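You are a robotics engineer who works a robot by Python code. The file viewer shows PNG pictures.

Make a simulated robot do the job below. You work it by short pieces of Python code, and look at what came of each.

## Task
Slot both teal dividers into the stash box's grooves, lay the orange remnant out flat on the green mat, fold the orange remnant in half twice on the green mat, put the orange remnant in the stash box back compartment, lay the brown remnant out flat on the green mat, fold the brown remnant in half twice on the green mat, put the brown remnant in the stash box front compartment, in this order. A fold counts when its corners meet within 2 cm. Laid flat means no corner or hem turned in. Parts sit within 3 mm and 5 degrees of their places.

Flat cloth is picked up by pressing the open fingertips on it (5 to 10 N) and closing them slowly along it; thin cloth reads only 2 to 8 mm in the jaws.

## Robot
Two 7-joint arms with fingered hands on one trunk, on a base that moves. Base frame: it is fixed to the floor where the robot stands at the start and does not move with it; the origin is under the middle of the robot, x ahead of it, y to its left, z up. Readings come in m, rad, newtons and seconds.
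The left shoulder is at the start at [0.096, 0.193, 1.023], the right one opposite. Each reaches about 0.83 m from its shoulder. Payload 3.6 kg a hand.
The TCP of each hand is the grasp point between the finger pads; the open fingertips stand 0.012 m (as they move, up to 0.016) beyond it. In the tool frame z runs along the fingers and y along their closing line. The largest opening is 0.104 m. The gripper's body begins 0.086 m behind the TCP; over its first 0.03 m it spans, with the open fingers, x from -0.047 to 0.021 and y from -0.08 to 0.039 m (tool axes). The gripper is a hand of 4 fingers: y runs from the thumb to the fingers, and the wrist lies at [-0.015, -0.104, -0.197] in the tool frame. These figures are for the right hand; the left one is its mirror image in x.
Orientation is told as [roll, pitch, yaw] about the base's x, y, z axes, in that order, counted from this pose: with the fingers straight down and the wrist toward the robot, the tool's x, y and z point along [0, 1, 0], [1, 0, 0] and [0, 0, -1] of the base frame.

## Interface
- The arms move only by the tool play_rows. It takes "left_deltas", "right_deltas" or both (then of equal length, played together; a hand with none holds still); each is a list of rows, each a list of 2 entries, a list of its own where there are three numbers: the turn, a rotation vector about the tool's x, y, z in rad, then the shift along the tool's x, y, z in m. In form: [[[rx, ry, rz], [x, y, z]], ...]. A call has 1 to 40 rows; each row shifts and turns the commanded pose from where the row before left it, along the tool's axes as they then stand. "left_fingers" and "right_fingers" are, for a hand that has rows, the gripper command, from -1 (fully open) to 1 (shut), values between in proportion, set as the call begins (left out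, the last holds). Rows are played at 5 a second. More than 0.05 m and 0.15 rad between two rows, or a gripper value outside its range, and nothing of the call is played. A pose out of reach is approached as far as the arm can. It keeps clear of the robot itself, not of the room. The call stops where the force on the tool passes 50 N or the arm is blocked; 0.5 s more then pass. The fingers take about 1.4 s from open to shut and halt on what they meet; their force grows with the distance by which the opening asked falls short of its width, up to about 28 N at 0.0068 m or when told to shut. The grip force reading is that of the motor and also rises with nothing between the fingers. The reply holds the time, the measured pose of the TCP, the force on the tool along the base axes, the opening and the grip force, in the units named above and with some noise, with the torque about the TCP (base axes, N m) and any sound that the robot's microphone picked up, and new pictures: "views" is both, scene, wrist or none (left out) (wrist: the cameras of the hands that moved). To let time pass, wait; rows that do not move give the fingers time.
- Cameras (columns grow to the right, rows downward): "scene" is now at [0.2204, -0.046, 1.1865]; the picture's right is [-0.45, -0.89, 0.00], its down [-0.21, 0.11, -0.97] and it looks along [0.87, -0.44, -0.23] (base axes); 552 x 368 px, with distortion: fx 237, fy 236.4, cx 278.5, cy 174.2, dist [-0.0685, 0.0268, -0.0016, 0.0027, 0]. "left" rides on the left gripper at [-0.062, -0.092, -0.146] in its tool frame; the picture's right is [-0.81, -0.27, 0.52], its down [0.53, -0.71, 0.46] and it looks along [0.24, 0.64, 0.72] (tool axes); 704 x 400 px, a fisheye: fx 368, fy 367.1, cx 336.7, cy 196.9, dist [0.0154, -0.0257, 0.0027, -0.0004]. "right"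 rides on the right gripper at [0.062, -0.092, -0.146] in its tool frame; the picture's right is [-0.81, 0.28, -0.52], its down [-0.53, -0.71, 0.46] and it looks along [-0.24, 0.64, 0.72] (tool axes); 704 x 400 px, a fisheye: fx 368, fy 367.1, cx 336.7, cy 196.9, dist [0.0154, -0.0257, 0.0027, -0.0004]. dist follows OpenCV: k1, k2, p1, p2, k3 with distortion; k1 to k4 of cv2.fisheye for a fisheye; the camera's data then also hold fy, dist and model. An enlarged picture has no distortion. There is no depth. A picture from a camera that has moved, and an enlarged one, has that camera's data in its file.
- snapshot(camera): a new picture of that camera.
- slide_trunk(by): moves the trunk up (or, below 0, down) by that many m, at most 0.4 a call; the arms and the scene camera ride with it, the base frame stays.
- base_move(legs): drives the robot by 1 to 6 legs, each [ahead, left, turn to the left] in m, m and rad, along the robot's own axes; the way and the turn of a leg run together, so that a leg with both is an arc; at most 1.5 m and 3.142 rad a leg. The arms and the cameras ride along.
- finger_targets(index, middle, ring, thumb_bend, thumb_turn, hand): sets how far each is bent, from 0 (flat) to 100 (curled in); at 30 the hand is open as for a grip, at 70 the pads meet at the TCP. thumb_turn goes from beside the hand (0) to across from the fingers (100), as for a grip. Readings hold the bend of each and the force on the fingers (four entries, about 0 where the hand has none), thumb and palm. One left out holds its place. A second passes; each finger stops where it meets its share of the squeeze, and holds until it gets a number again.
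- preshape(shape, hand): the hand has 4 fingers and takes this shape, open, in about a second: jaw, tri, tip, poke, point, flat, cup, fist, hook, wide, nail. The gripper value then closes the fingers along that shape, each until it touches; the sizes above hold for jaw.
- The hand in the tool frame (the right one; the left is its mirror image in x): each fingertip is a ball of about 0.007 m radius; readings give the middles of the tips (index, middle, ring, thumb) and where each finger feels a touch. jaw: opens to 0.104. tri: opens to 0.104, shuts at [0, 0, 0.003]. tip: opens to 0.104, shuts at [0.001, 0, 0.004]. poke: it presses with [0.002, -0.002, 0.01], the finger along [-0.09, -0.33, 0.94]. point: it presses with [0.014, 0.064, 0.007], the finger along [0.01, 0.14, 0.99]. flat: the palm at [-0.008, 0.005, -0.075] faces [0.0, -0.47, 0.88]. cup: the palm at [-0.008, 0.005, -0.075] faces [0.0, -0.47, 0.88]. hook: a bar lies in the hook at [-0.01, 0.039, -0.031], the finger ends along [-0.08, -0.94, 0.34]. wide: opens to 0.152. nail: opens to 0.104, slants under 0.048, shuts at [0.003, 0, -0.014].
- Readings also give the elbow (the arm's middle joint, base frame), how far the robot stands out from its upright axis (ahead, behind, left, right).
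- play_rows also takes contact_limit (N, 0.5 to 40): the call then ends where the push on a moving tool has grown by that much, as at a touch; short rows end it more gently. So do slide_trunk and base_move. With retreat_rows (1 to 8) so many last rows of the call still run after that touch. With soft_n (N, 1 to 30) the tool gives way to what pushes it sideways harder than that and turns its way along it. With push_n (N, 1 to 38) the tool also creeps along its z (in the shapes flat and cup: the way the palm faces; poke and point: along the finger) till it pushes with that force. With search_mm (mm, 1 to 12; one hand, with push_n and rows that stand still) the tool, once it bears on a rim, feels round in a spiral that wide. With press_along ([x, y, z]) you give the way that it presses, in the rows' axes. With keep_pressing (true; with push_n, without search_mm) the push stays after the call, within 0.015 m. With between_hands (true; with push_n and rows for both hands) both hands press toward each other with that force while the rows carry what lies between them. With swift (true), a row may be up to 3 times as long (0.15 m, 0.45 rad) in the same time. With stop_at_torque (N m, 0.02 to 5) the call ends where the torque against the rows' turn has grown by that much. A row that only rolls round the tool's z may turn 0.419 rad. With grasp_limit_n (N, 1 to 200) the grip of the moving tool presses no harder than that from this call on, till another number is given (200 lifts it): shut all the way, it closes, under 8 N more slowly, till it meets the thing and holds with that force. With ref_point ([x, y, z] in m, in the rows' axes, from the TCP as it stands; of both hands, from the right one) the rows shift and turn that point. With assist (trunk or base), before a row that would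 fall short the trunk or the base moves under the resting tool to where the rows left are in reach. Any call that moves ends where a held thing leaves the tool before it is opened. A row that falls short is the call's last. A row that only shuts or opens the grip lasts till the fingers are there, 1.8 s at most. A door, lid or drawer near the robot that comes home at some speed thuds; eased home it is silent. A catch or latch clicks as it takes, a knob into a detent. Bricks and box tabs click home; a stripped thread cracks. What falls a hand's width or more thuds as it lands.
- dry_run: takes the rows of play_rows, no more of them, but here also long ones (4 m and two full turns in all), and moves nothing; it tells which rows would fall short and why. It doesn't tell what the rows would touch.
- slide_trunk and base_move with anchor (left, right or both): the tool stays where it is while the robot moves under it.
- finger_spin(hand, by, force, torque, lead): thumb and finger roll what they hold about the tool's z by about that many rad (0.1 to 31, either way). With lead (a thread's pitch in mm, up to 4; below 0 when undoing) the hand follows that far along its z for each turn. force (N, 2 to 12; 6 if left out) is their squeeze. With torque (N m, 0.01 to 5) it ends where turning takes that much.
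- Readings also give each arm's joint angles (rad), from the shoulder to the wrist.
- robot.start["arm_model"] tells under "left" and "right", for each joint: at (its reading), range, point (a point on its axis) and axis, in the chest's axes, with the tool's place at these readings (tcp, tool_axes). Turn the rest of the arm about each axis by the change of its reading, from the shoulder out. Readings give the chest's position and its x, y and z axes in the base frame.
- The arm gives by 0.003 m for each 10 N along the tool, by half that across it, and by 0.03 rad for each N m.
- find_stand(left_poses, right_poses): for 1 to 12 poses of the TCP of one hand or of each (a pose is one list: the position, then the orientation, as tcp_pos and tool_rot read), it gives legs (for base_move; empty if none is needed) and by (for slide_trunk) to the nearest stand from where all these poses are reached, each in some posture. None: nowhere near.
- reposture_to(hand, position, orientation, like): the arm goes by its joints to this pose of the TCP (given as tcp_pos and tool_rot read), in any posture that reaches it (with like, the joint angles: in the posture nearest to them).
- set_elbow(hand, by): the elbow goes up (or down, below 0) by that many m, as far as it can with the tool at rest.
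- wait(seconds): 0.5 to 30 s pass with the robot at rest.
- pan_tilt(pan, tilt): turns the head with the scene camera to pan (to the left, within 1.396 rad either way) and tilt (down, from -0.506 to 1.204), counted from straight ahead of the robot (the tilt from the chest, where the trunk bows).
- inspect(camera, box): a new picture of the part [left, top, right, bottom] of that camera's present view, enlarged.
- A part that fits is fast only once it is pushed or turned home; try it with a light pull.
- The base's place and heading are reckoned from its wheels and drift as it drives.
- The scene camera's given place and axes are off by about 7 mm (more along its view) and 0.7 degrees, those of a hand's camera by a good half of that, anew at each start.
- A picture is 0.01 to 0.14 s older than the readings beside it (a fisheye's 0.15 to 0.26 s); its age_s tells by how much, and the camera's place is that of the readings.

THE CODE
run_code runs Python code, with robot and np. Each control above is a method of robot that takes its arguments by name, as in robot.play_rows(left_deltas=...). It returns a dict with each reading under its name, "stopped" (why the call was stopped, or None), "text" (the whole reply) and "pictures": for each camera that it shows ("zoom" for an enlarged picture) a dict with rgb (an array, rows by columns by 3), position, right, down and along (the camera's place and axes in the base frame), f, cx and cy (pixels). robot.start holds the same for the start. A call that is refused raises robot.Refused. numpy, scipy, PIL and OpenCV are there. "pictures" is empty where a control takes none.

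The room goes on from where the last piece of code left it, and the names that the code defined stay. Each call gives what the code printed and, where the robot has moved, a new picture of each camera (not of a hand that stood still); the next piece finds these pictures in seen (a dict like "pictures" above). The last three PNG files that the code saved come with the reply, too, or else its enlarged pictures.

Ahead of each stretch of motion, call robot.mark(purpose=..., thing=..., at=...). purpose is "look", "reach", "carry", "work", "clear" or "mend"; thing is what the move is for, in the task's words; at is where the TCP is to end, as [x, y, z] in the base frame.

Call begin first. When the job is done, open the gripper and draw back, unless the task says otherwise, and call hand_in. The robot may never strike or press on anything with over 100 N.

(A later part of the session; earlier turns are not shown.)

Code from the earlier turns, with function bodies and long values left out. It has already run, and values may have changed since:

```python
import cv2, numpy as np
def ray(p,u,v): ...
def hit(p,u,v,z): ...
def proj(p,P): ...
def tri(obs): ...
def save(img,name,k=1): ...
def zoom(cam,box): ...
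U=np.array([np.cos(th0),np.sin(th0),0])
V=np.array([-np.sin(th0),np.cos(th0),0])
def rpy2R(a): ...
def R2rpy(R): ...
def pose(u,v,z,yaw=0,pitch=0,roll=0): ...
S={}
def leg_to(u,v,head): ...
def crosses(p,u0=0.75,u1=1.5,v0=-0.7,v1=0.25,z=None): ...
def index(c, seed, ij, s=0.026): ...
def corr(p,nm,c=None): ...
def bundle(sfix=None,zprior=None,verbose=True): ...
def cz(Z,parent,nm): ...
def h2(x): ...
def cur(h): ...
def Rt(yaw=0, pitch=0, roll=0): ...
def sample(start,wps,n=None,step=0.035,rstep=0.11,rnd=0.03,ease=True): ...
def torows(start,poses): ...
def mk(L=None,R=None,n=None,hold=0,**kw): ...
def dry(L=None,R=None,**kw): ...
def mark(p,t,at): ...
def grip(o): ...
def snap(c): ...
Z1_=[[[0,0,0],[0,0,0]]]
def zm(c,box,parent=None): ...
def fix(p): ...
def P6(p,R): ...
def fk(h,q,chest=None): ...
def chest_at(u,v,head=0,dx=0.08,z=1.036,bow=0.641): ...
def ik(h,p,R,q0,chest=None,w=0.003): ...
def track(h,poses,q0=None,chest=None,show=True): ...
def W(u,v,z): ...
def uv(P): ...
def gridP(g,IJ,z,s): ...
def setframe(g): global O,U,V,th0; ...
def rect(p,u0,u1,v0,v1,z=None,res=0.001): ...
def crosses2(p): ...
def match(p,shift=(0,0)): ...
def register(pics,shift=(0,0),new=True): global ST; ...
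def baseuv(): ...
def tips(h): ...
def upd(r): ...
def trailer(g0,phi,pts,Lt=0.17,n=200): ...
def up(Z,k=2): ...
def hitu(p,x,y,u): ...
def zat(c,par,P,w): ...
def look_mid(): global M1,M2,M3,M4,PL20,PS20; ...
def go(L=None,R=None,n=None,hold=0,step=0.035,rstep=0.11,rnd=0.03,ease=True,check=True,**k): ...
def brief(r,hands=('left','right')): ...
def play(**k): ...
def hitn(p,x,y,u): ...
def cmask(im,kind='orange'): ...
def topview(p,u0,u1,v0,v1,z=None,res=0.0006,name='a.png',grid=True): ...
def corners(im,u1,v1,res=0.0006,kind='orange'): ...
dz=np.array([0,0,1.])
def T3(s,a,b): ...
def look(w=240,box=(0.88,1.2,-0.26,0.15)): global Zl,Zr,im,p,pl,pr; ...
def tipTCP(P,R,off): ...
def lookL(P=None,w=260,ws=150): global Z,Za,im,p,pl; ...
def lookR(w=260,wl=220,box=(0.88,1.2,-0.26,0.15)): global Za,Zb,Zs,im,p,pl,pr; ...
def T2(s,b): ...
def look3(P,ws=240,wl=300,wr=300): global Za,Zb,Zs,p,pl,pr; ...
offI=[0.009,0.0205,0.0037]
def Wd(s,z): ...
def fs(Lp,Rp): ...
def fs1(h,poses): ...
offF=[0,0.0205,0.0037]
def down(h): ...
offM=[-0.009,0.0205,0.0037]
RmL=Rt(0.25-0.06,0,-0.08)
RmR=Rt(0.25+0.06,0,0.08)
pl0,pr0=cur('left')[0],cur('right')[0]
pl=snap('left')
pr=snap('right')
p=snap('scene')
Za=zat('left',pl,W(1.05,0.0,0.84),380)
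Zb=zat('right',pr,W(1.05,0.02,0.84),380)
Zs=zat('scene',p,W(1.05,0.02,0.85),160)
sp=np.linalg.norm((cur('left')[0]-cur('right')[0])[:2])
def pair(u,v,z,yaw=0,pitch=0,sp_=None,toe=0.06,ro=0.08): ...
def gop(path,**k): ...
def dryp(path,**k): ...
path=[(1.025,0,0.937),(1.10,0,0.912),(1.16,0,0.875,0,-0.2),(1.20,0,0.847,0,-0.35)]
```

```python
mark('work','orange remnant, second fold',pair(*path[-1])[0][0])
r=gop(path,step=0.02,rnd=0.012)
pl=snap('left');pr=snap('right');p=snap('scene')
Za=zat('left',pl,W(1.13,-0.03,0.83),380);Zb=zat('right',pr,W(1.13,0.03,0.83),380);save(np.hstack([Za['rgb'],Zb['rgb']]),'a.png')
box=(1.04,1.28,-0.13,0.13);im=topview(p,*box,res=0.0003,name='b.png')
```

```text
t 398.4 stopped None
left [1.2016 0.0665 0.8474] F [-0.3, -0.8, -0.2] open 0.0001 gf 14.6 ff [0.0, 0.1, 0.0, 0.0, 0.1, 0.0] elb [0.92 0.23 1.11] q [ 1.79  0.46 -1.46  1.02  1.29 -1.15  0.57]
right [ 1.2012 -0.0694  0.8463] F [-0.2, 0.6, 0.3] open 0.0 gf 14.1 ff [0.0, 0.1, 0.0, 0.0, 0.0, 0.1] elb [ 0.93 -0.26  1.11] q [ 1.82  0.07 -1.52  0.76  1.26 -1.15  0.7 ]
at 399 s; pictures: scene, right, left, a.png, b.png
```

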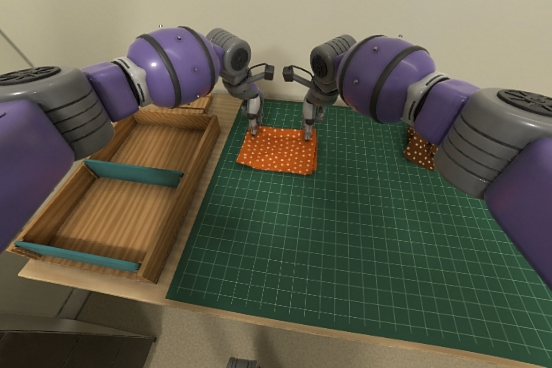

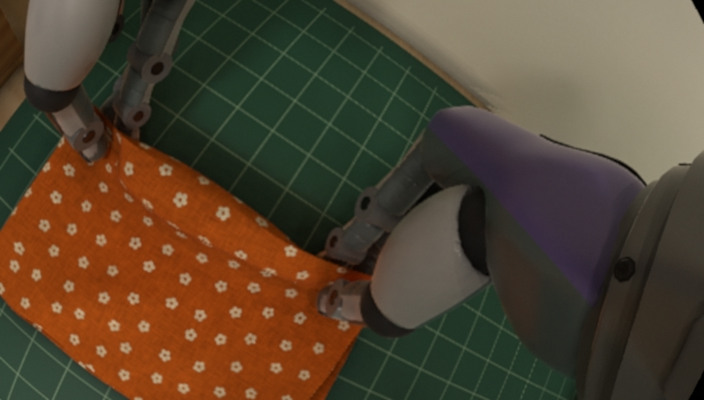

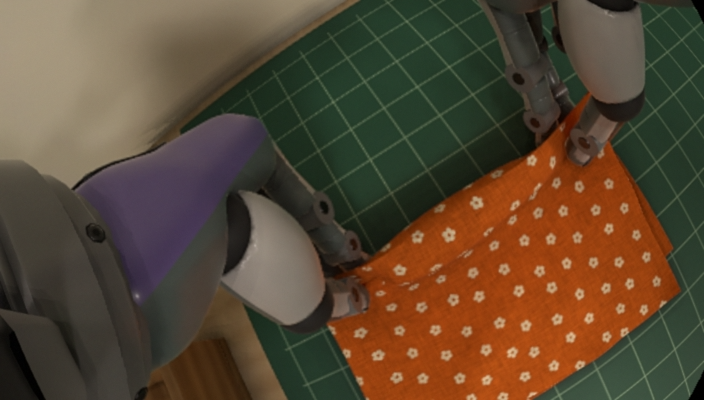

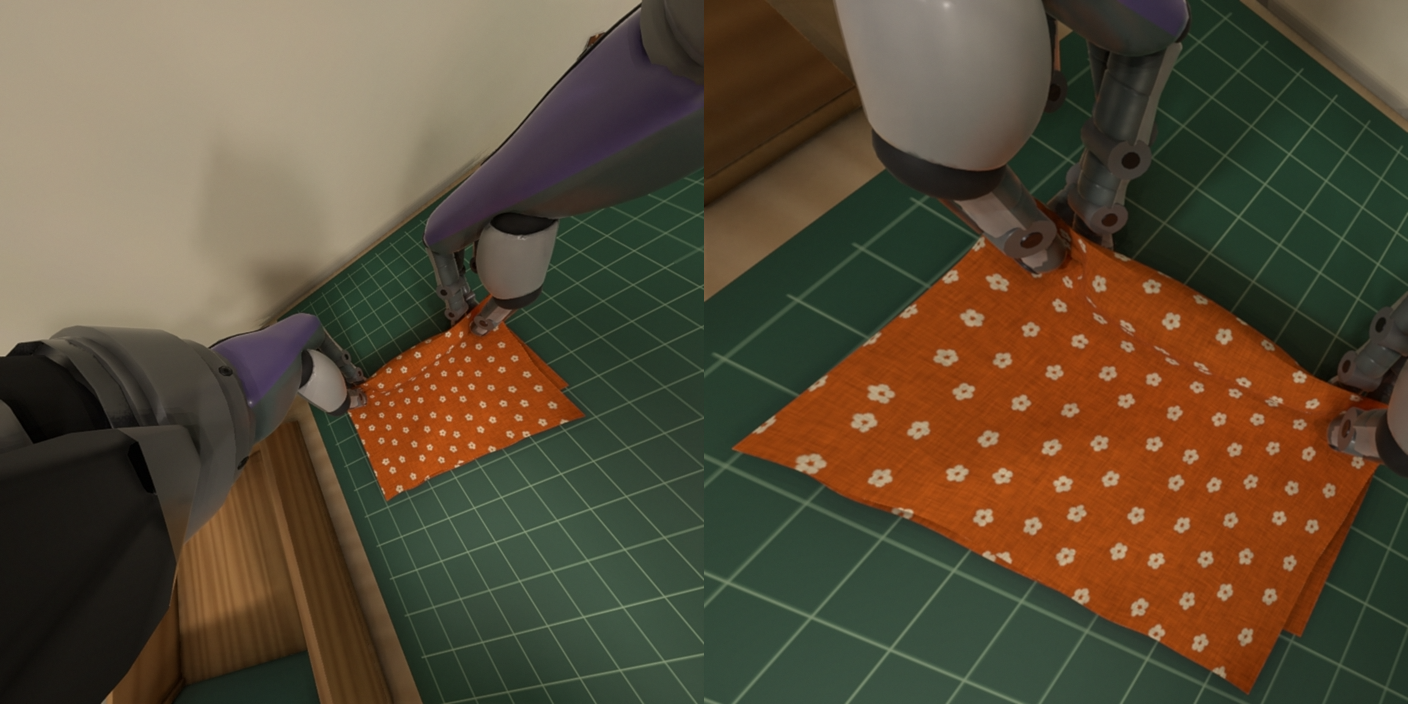

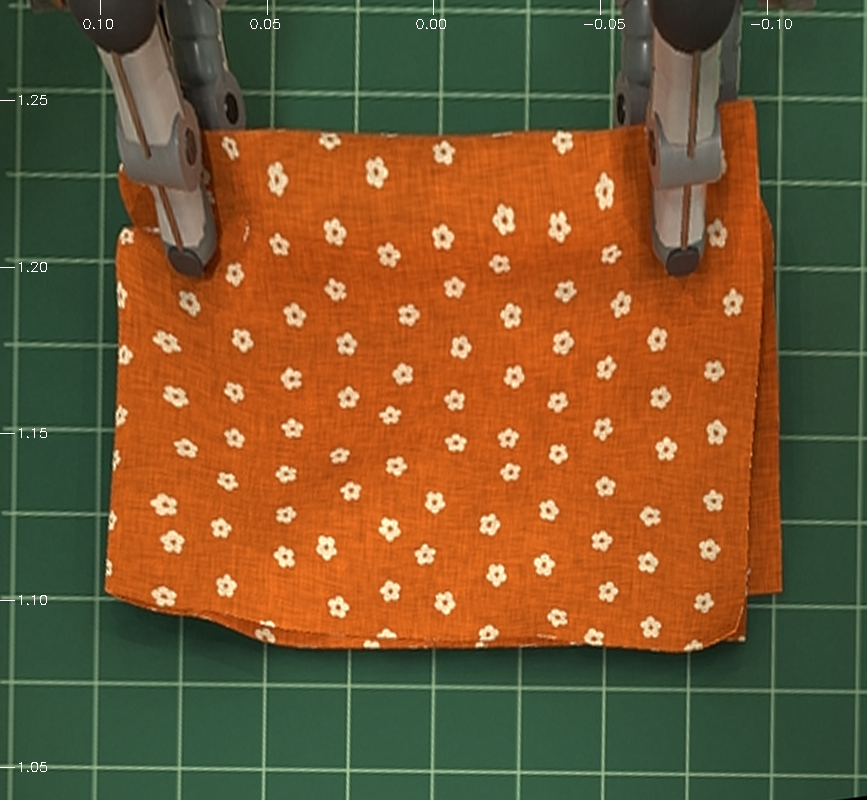

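```python
mark('clear','orange remnant, folded twice',pair(1.21,0,0.89)[0][0])
r=gop([(1.203,0,0.846,0,-0.35)],n=2,left_fingers=grip(0.045),right_fingers=grip(0.045),hold=1)
r=gop([(1.212,0,0.875,0,-0.3),(1.205,0,0.895,0,-0.1)],step=0.02,rnd=0.005)
pl=snap('left');pr=snap('right');p=snap('scene')
Za=zat('left',pl,W(1.14,-0.05,0.83),260);Zb=zat('right',pr,W(1.15,0.03,0.83),300);save(np.hstack([Za['rgb'],Zb['rgb']]),'a.png')
im=topview(p,*box,res=0.0003,name='b.png')
```

```text
t 400.5 stopped None
left [1.2013 0.0682 0.8455] F [-0.7, -0.2, -0.3] open 0.0446 gf 0.0 ff [0.0, 0.1, 0.1, 0.0, 0.0, 0.0] elb [0.92 0.23 1.11] q [ 1.79  0.45 -1.47  1.01  1.28 -1.15  0.57]
right [ 1.2029 -0.0676  0.846 ] F [0.4, 0.4, -0.2] open 0.0437 gf 0.1 ff [0.0, 0.1, 0.0, 0.0, 0.0, 0.0] elb [ 0.93 -0.26  1.11] q [ 1.83  0.05 -1.52  0.72  1.27 -1.16  0.68]
t 402.0 stopped None
left [1.2053 0.0693 0.8941] F [-0.1, 0.7, -0.1] open 0.0452 gf 0.1 ff [0.0, 0.1, 0.1, 0.0, 0.1, 0.1] elb [0.89 0.28 1.13] q [ 1.84  0.64 -1.49  1.38  1.08 -1.04  0.83]
right [ 1.2053 -0.0696  0.8944] F [0.6, 0.6, 0.0] open 0.0447 gf 0.0 ff [0.0, 0.0, 0.0, 0.0, 0.0, 0.0] elb [ 0.93 -0.32  1.14] q [ 1.9   0.26 -1.6   1.21  1.03 -1.09  1.05]
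at 402 s; pictures: scene, right, left, a.png, b.png
```

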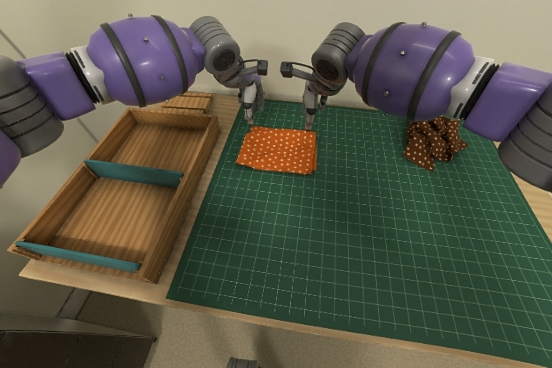

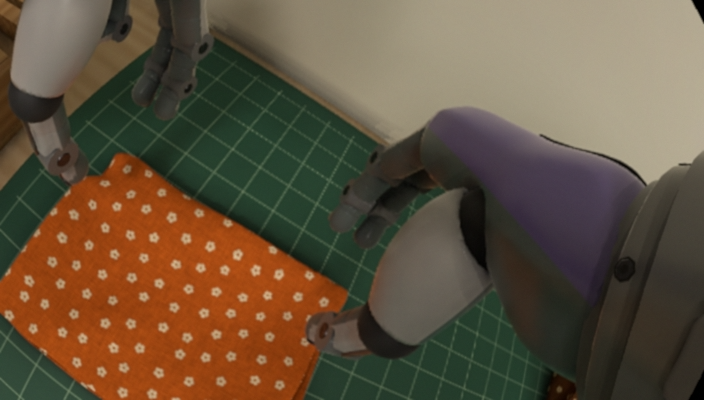

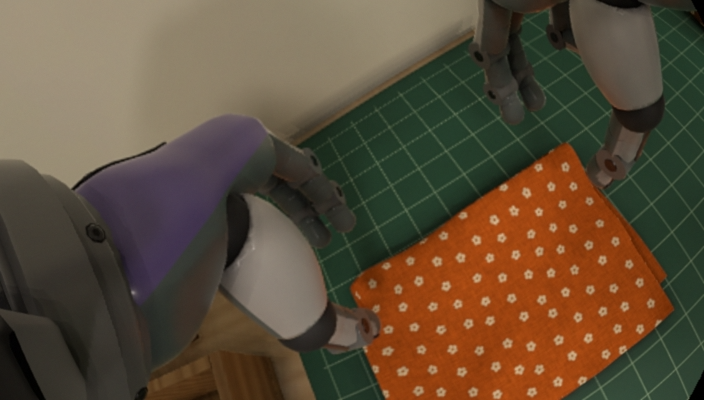

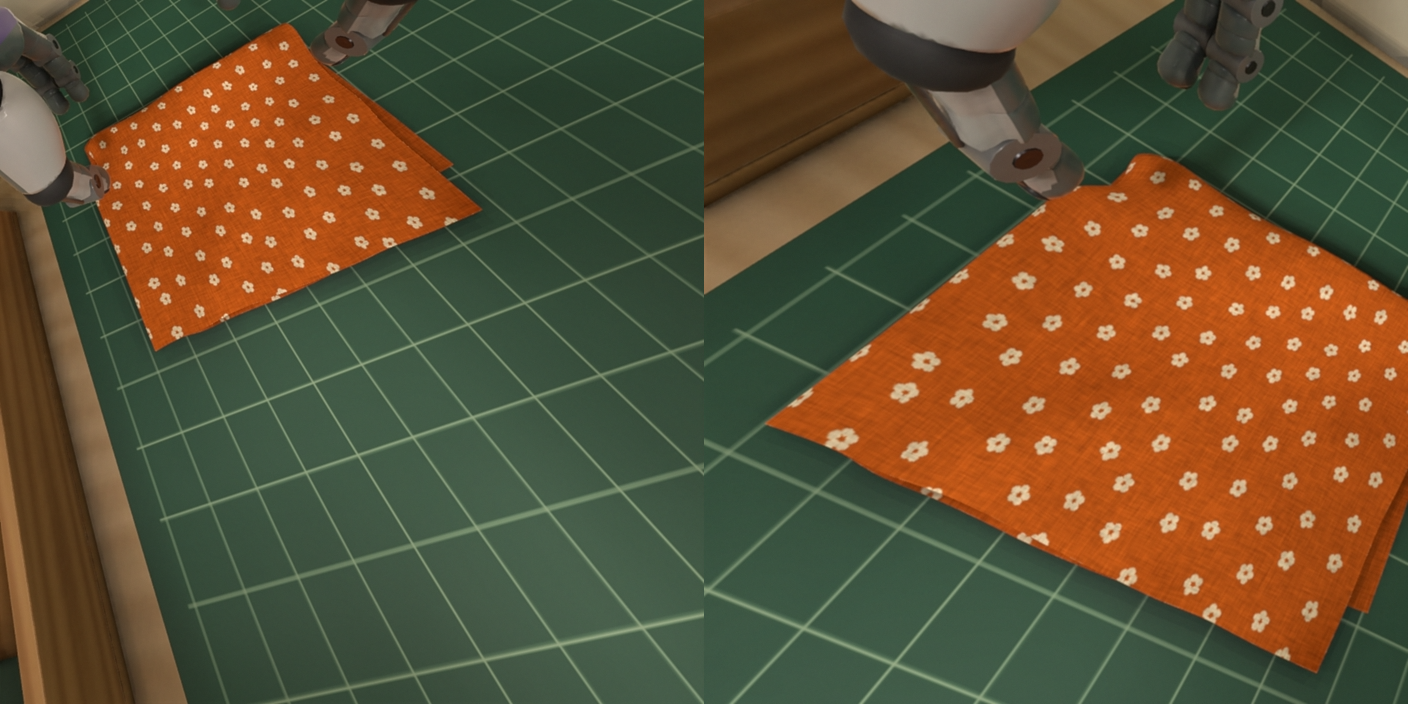

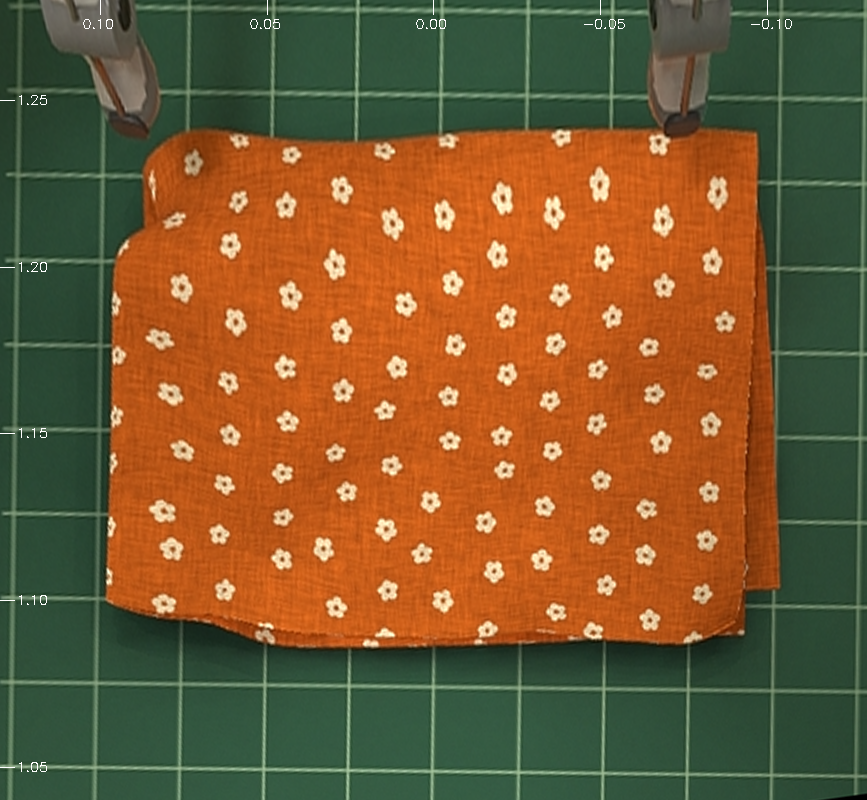

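```python
Zs=zat('scene',p,W(1.10,-0.095,0.825),30);Za=zat('left',pl,W(1.10,-0.095,0.825),60);Zb=zat('right',pr,W(1.10,-0.095,0.825),90)
save(Zs['rgb'],'b.png',2);save(np.hstack([Za['rgb'],Zb['rgb']]),'a.png')
Zs2=zat('scene',p,W(1.11,0.09,0.825),40);save(Zs2['rgb'],'c.png',2)
```

```text
at 402 s; pictures: b.png, a.png, c.png
```

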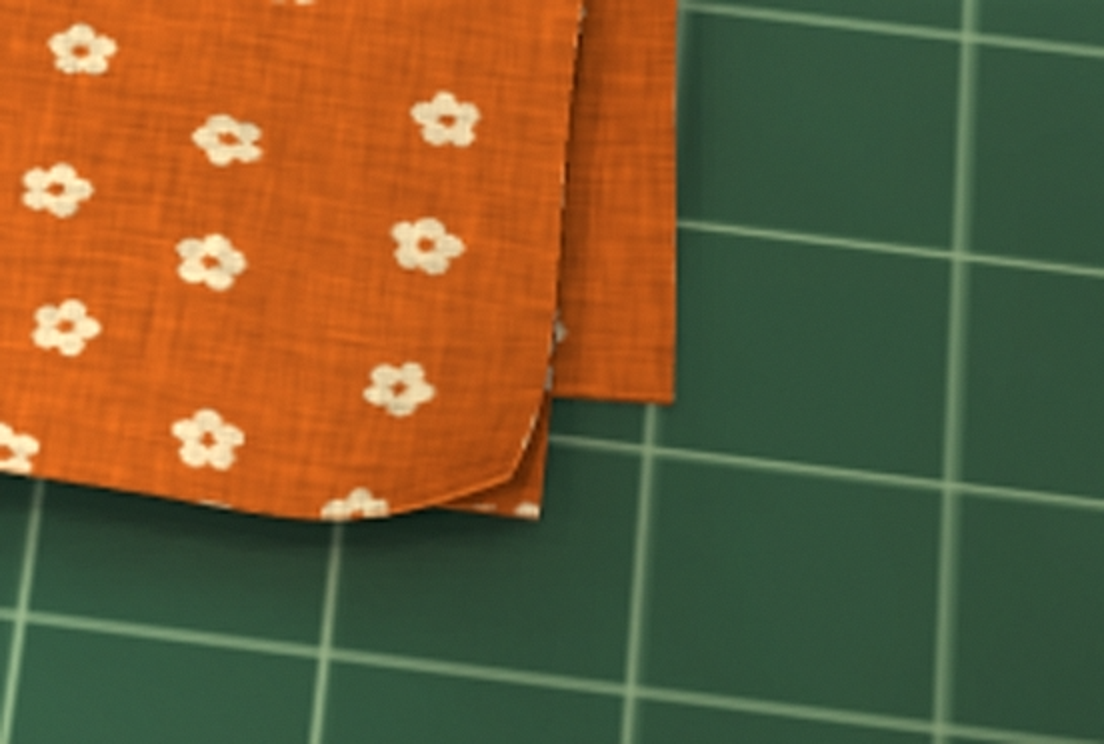

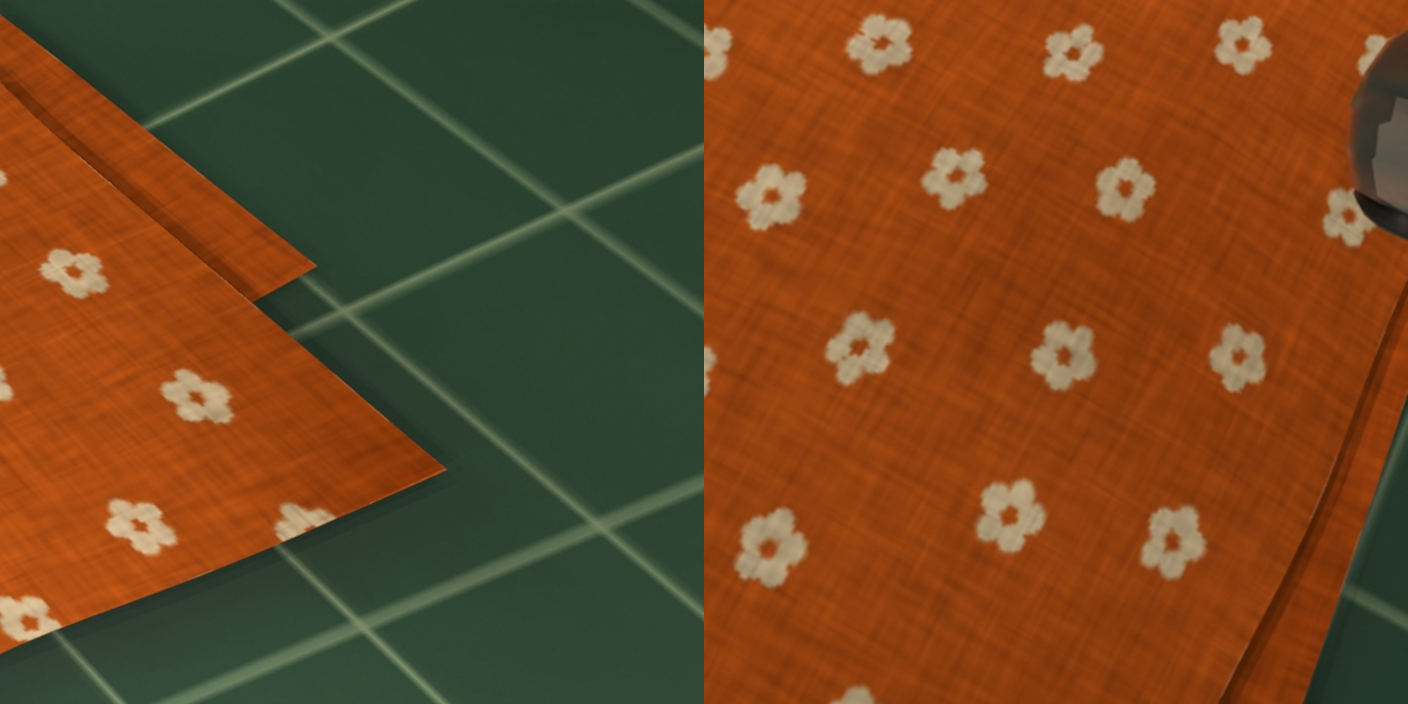

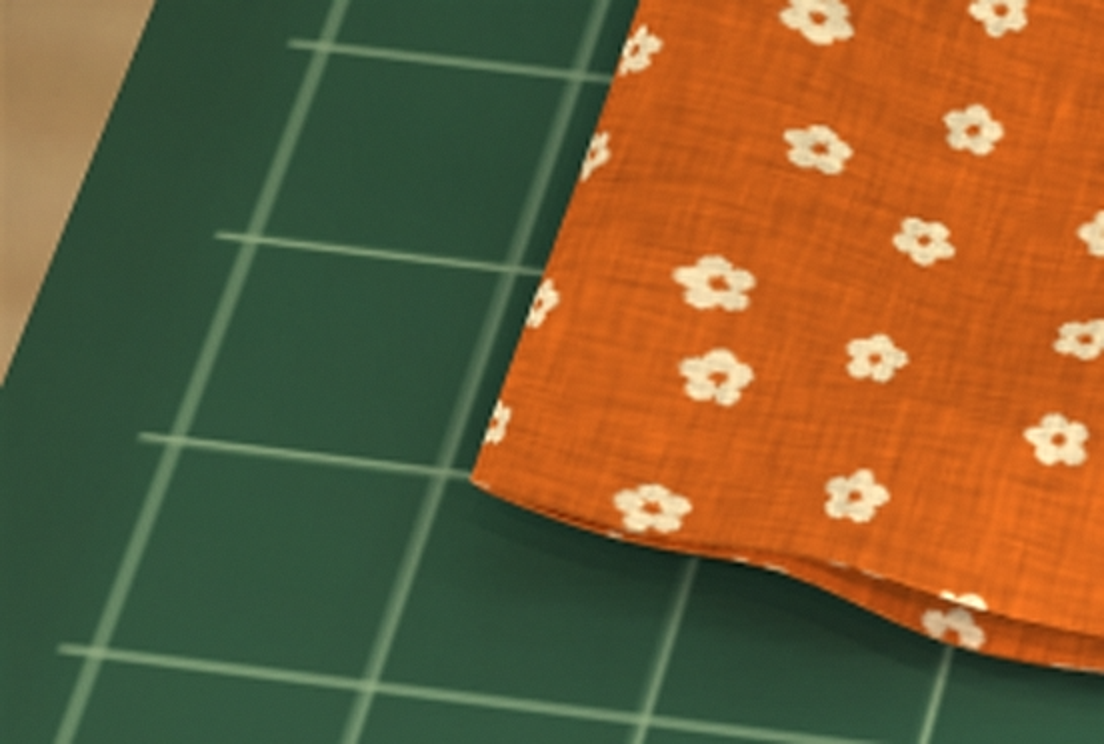

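```python
def TL(s,a):
    X,e=tri([(Zs,h2(s[0]),h2(s[1])),(Za,*a)]);return uv(X).round(4),e
print('L1',TL((513,480),(446,468)));print('L4',TL((675,402),(317,265)));print('fl',TL((399,388),(197,397)),TL((427,245),(75,272)),TL((355,505),(305,522)))
print('L2',uv(hit(Zs,h2(540),h2(518),0.823)))
```

```text
L1 (array([ 1.0849, -0.0901,  0.8321]), [0.0002, 0.0002])
L4 (array([ 1.1043, -0.1042,  0.8205]), [0.0001, 0.0001])
fl (array([ 1.0984, -0.0804,  0.8256]), [0.0001, 0.0001]) (array([ 1.1144, -0.0818,  0.8255]), [0.0002, 0.0002]) (array([ 1.0847, -0.0776,  0.8267]), [0.0001, 0.0001])
L2 [ 1.0884 -0.0933  0.823 ]
at 402 s; pictures: none, as the robot has not moved
```

```python
offT2=[0,-0.0215,0.003]
Rpin=Rt(1.35,0.3);Rst=Rt(-1.3,-0.15)
pin=W(1.113,-0.1035,0.830);st0=W(1.19,-0.03,0.834)
pl0,Rl0=cur('left');pr0,Rr0=cur('right')
mark('mend','orange remnant, lowest hem',tipTCP(pin,Rpin,offT2))
r=go(L=[(W(1.18,0.10,0.885),Rt(-1.4,0.05))],R=[(W(1.14,-0.11,0.89),Rt(0.9,0.15)),(tipTCP(pin+0.014*dz,Rpin,offT2),Rpin)],left_fingers=grip(0.027),right_fingers=grip(0.027),rnd=0.01)
tips('right')
pl=snap('left');pr=snap('right')
Za=zat('left',pl,W(1.14,0.09,0.825),240);Zb=zat('right',pr,W(1.11,-0.10,0.825),150);save(np.hstack([Za['rgb'],Zb['rgb']]),'a.png')
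dry(L=[(tipTCP(st0+0.03*dz,Rst,offF),Rst),(tipTCP(st0,Rst,offF),Rst),(tipTCP(st0+0.02*U,Rst,offF),Rst)])
```

```text
t 405.6 stopped None
left [1.1794 0.0989 0.8848] F [-0.7, 0.0, 0.2] open 0.0271 gf 0.2 ff [0.1, 0.1, 0.0, 0.0, 0.0, 0.0] elb [0.9  0.27 1.1 ] q [ 1.7   0.6  -1.21  0.93  1.9  -1.25 -1.23]
right [ 1.1169 -0.0834  0.8552] F [-0.8, 0.3, -0.6] open 0.0251 gf 0.0 ff [0.0, 0.0, 0.0, 0.0, 0.1, 0.1] elb [ 0.88 -0.42  1.06] q [ 1.59  0.59 -1.39  1.38  1.96 -0.72 -0.97]
tips uv [[1.1135, -0.0615, 0.8577], [1.1302, -0.0648, 0.8578], [1.1369, -0.1112, 0.9053], [1.1131, -0.1023, 0.8465]]
every row is in reach
left fingertips at the last pose, as now bent (base frame): [[0.992, -0.677, 0.834], [1.009, -0.683, 0.834], [1.03, -0.67, 0.897], [1.013, -0.641, 0.841]]
at 406 s; pictures: scene, right, left, a.png
```

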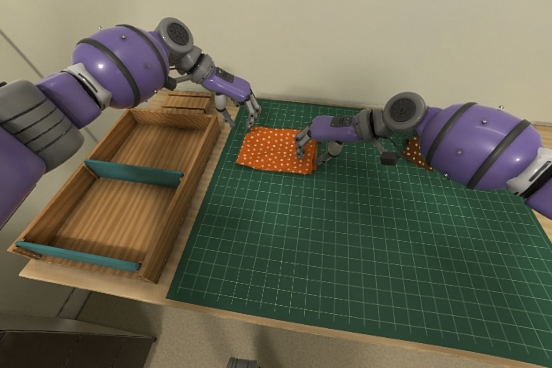

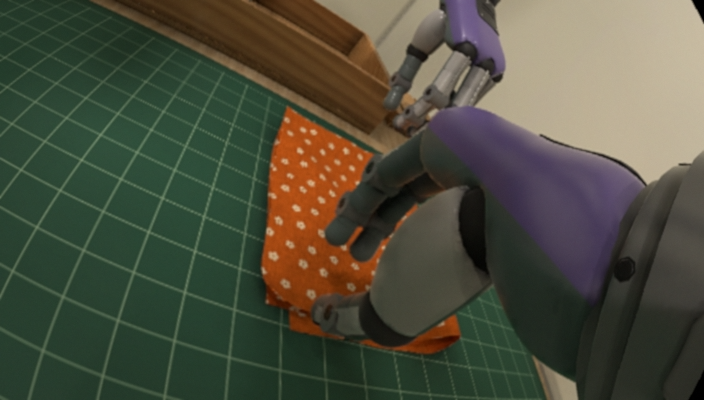

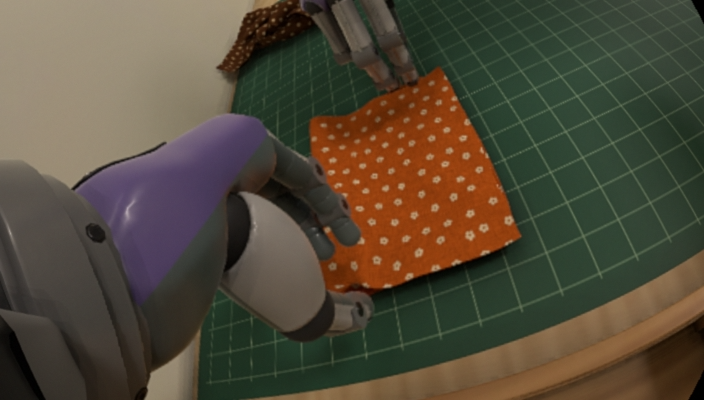

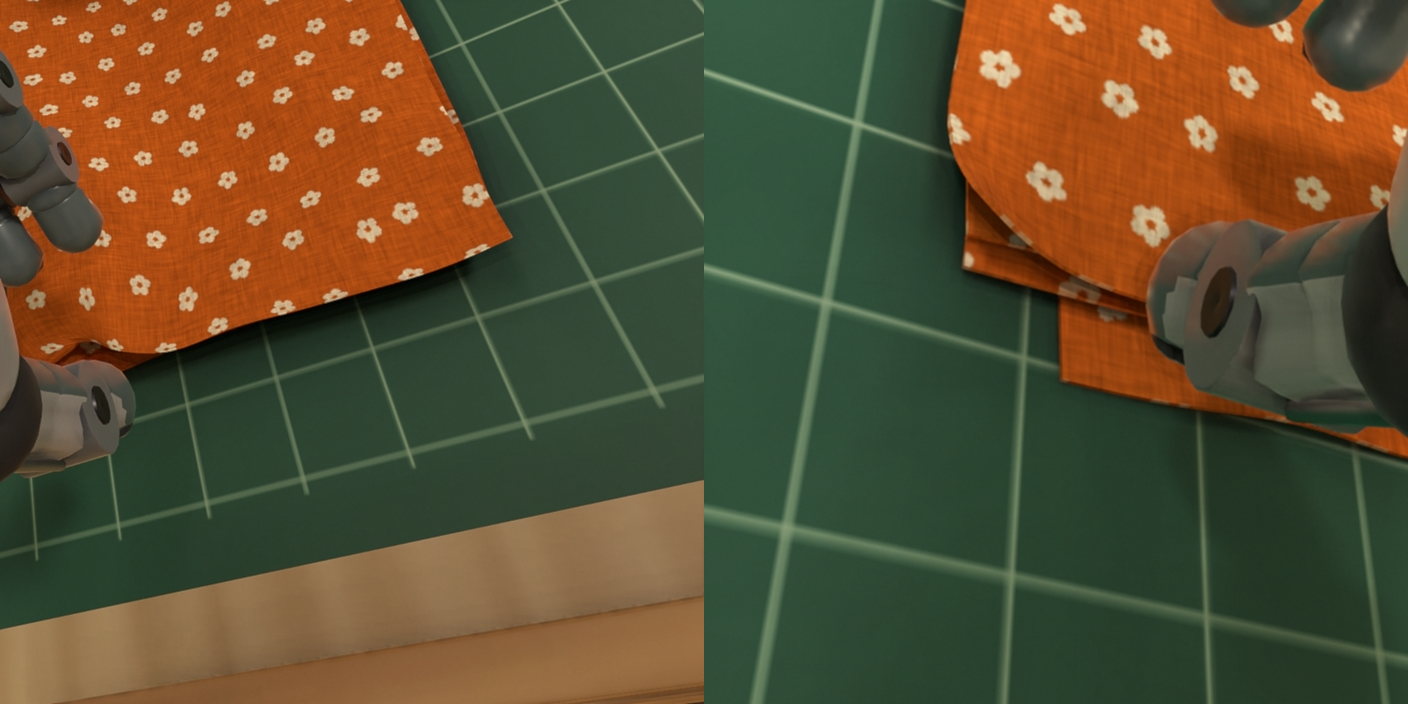

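```python
q=[uv(hit(Zb,x-704,y,z)).round(4) for x,y,z in[(1060,381,0.8205),(1190,408,0.8205),(1110,308,0.823),(963,268,0.823)]];print(q)
pin=W(q[0][0]+0.011,q[0][1]-0.001,0.828)
Rst=Rt(-1.3,-0.15);st0=W(1.19,-0.045,0.833)
mark('mend','orange remnant, lowest hem',tipTCP(pin,Rpin,offT2))
r=go(R=[(tipTCP(pin+0.008*dz,Rpin,offT2),Rpin),(tipTCP(pin,Rpin,offT2),Rpin)],n=3,rnd=0.002,contact_limit=3)
r=play(right_deltas=Z1_*2,push_n=7,press_along=down('right'),keep_pressing=True)
tips('right')
r=go(L=[(tipTCP(st0+0.035*dz+0.02*V,Rst,offF),Rst),(tipTCP(st0+0.010*dz,Rst,offF),Rst)],rnd=0.01)
r=go(L=[(tipTCP(st0-0.006*dz,Rst,offF),Rst)],n=4,contact_limit=1.5)
tips('left')
pl0=cur('left')[0]
mark('mend','orange remnant, upper half',pl0+0.016*U)
r=go(L=[(pl0+0.015*U-0.003*V,Rst)],n=5,push_n=2,press_along=down('left'),ease=False)
tips('left')
pl=snap('left');pr=snap('right');p=snap('scene')
Za=zat('left',pl,W(1.14,0.0,0.825),380);Zb=zat('right',pr,W(1.11,-0.10,0.825),200);save(np.hstack([Za['rgb'],Zb['rgb']]),'a.png')
im=topview(p,*box,res=0.0003,name='b.png')
```

```text
[array([ 1.1101, -0.1062,  0.8205]), array([ 1.1291, -0.1051,  0.8205]), array([ 1.1157, -0.0961,  0.823 ]), array([ 1.0949, -0.0966,  0.823 ])]
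t 407.3 stopped stopped in row 3 (right hand): the force on the tool changed by as much as was asked; the commanded pose now lies on the row's line, as far along as the tool got
right [ 1.1254 -0.0877  0.839 ] F [-0.1, -0.1, 0.0] open 0.0251 gf 0.1 ff [0.0, 0.0, 0.0, 0.1, 0.4, 0.0] elb [ 0.87 -0.41  1.05] q [ 1.55  0.56 -1.35  1.29  1.99 -0.74 -1.06]
t 408.0 stopped None
right [ 1.1259 -0.0894  0.8383] F [-1.8, -0.8, 7.5] open 0.0265 gf 0.1 ff [0.1, 0.1, 0.0, 0.0, 7.1, 0.2] elb [ 0.87 -0.41  1.05] q [ 1.55  0.56 -1.35  1.29  1.99 -0.74 -1.06]
tips uv [[1.1226, -0.0674, 0.8409], [1.1393, -0.0709, 0.8411], [1.1457, -0.1176, 0.8883], [1.1221, -0.1082, 0.8295]]
touch [None, None, None, [1.1175, -0.1075, 0.8195]]
t 409.7 stopped None
left [ 1.1868 -0.0263  0.8505] F [-1.0, -0.5, 0.0] open 0.0272 gf 0.0 ff [0.0, 0.0, 0.0, 0.1, 0.1, 0.1] elb [0.93 0.18 1.1 ] q [ 1.75  0.3  -1.39  0.87  1.66 -1.11 -0.82]
t 411.2 stopped stopped in row 4 (left hand): the force on the tool changed by as much as was asked; the commanded pose now lies on the row's line, as far along as the tool got
left [ 1.1838 -0.0259  0.8388] F [0.2, -0.9, 1.3] open 0.0264 gf 0.1 ff [0.1, 0.1, 0.0, 0.0, 0.0, 0.0] elb [0.93 0.18 1.09] q [ 1.73  0.29 -1.38  0.86  1.65 -1.09 -0.84]
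tips uv [[1.1802, -0.0462, 0.8324], [1.1985, -0.0428, 0.8318], [1.2091, -0.0203, 0.8946], [1.1778, -0.0059, 0.839]]
t 412.8 stopped None
left [ 1.2009 -0.0294  0.8373] F [-0.9, 0.0, 1.0] open 0.0275 gf 0.1 ff [0.0, 0.0, 0.0, 0.1, 0.1, 0.0] elb [0.93 0.15 1.09] q [ 1.75  0.2  -1.36  0.68  1.67 -1.12 -0.94]
tips uv [[1.197, -0.0496, 0.8308], [1.2153, -0.0464, 0.8301], [1.2264, -0.0245, 0.8931], [1.195, -0.0093, 0.8377]]
at 413 s; pictures: scene, right, left, a.png, b.png
```

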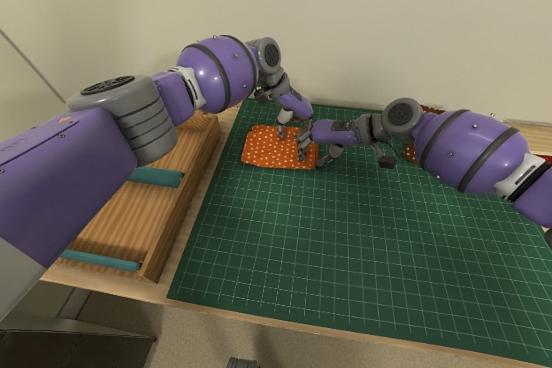

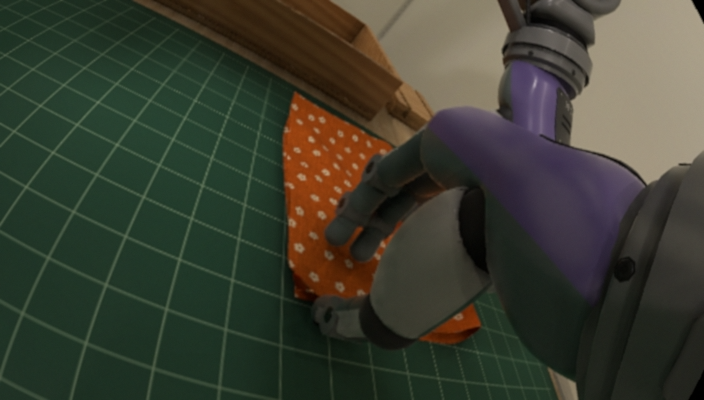

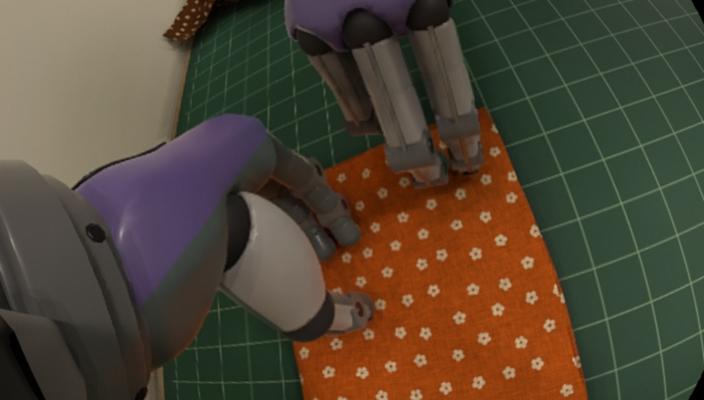

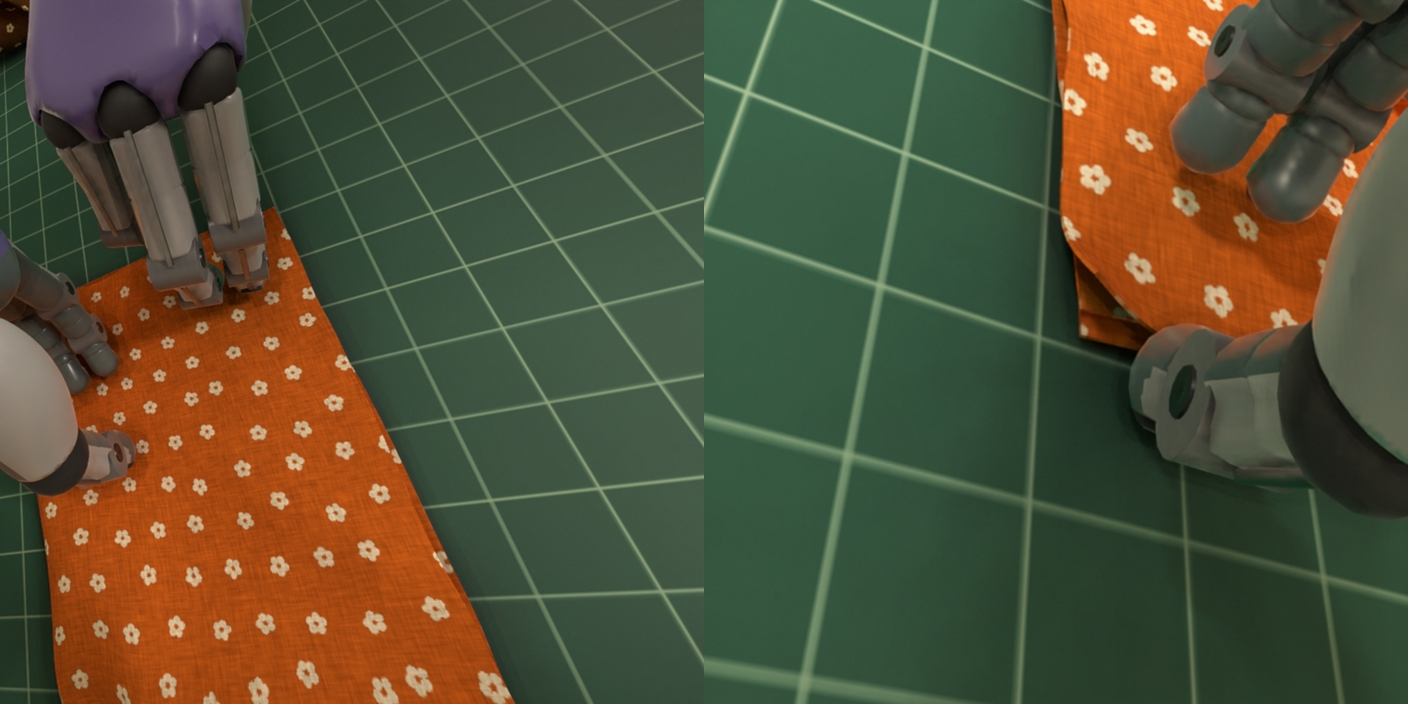

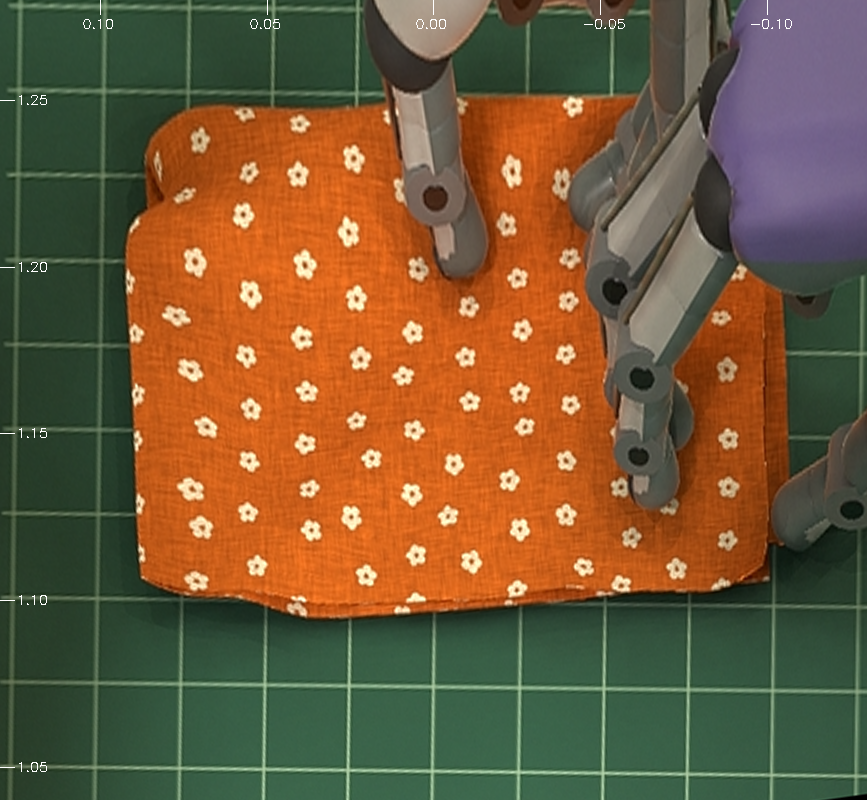

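```python
import inspect as _ins
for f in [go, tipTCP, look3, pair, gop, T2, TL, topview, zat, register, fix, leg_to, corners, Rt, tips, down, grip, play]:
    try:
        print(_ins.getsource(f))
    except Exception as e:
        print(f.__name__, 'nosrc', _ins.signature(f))
print(offF, offI, offM, offT2)
```

```text
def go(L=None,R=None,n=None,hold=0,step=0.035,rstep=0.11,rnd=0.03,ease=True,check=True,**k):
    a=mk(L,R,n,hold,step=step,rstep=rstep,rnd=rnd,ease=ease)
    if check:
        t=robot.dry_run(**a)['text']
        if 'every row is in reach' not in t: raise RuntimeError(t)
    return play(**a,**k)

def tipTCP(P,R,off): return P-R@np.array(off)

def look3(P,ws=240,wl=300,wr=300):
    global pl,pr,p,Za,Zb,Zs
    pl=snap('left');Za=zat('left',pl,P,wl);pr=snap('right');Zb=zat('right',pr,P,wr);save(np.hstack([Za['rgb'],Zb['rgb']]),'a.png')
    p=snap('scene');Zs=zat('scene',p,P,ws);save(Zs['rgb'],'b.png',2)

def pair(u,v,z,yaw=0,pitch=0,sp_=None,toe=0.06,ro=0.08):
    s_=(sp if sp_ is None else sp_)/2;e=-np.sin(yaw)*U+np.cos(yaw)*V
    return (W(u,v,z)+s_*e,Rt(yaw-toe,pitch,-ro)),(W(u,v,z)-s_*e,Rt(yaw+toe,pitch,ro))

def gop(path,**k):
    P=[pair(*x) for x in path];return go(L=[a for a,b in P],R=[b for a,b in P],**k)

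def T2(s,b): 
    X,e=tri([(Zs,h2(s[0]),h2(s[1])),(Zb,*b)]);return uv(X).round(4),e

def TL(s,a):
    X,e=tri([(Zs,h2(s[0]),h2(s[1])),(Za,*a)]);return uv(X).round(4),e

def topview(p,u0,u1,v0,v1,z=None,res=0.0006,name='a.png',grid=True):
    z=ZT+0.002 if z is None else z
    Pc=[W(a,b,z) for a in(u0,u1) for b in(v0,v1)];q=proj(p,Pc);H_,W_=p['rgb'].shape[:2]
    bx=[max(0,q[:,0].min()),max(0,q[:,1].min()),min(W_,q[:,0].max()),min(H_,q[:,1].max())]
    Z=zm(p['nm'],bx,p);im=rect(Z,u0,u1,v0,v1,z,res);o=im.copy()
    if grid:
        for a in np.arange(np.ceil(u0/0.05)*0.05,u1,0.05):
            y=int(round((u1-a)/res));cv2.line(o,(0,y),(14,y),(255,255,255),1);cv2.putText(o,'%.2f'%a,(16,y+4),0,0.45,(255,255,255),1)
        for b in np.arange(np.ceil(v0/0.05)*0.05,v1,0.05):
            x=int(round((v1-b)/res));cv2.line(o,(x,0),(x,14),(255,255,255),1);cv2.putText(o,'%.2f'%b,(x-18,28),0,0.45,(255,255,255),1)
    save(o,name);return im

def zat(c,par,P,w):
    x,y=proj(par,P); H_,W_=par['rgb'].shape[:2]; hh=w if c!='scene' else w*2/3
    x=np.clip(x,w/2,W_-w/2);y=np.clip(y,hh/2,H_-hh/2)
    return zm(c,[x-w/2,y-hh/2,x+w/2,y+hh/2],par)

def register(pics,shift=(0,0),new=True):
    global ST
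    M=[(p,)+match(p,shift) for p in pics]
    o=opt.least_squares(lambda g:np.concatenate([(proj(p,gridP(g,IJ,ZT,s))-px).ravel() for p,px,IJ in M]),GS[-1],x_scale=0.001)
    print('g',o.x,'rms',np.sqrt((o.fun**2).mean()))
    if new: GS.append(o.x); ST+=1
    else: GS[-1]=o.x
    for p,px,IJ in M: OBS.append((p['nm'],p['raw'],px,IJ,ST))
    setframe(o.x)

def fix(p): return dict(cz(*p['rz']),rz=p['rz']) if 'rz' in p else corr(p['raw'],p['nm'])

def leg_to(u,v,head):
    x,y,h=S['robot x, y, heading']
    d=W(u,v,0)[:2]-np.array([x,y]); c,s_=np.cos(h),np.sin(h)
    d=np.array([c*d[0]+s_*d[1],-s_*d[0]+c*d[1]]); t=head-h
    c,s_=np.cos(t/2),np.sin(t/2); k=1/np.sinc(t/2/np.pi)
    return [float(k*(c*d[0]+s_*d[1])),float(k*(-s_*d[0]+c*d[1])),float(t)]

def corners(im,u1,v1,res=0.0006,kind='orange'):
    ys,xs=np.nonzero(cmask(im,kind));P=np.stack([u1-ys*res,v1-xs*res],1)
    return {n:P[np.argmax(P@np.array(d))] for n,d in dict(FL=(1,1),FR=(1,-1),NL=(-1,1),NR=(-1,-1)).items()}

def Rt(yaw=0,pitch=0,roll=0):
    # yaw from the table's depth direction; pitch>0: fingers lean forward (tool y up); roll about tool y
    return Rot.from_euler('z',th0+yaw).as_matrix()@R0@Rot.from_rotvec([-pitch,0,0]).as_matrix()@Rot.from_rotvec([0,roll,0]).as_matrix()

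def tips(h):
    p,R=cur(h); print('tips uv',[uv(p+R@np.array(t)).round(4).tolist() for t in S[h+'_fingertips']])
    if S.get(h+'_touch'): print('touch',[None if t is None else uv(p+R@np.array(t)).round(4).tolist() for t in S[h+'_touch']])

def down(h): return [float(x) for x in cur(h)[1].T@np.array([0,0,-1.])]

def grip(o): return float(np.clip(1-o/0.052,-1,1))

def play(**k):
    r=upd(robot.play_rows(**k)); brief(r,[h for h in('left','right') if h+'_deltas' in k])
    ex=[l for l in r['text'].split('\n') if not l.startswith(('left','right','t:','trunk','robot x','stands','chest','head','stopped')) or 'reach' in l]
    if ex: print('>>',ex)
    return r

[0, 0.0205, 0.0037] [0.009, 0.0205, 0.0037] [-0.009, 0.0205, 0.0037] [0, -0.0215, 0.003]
at 413 s; pictures: none, as the robot has not moved
```

```python
look3(W(1.115,-0.098,0.826),ws=150,wl=260,wr=220)
save(p['rgb'],'c.png',2)
tips('right');tips('left')
print(S['text'][:1500])
```

```text
tips uv [[1.1225, -0.066, 0.8405], [1.1393, -0.0695, 0.8408], [1.1453, -0.116, 0.8882], [1.1214, -0.108, 0.8299]]
touch [None, None, None, [1.1171, -0.1074, 0.8192]]
tips uv [[1.197, -0.0496, 0.8308], [1.2153, -0.0464, 0.8301], [1.2264, -0.0245, 0.8931], [1.195, -0.0093, 0.8377]]
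Traceback (most recent call last):
  File "code181", line 4, in <module>
    print(S['text'][:1500])
          ~^^^^^^^^
KeyError: 'text'
at 413 s; pictures: a.png, b.png, c.png
```

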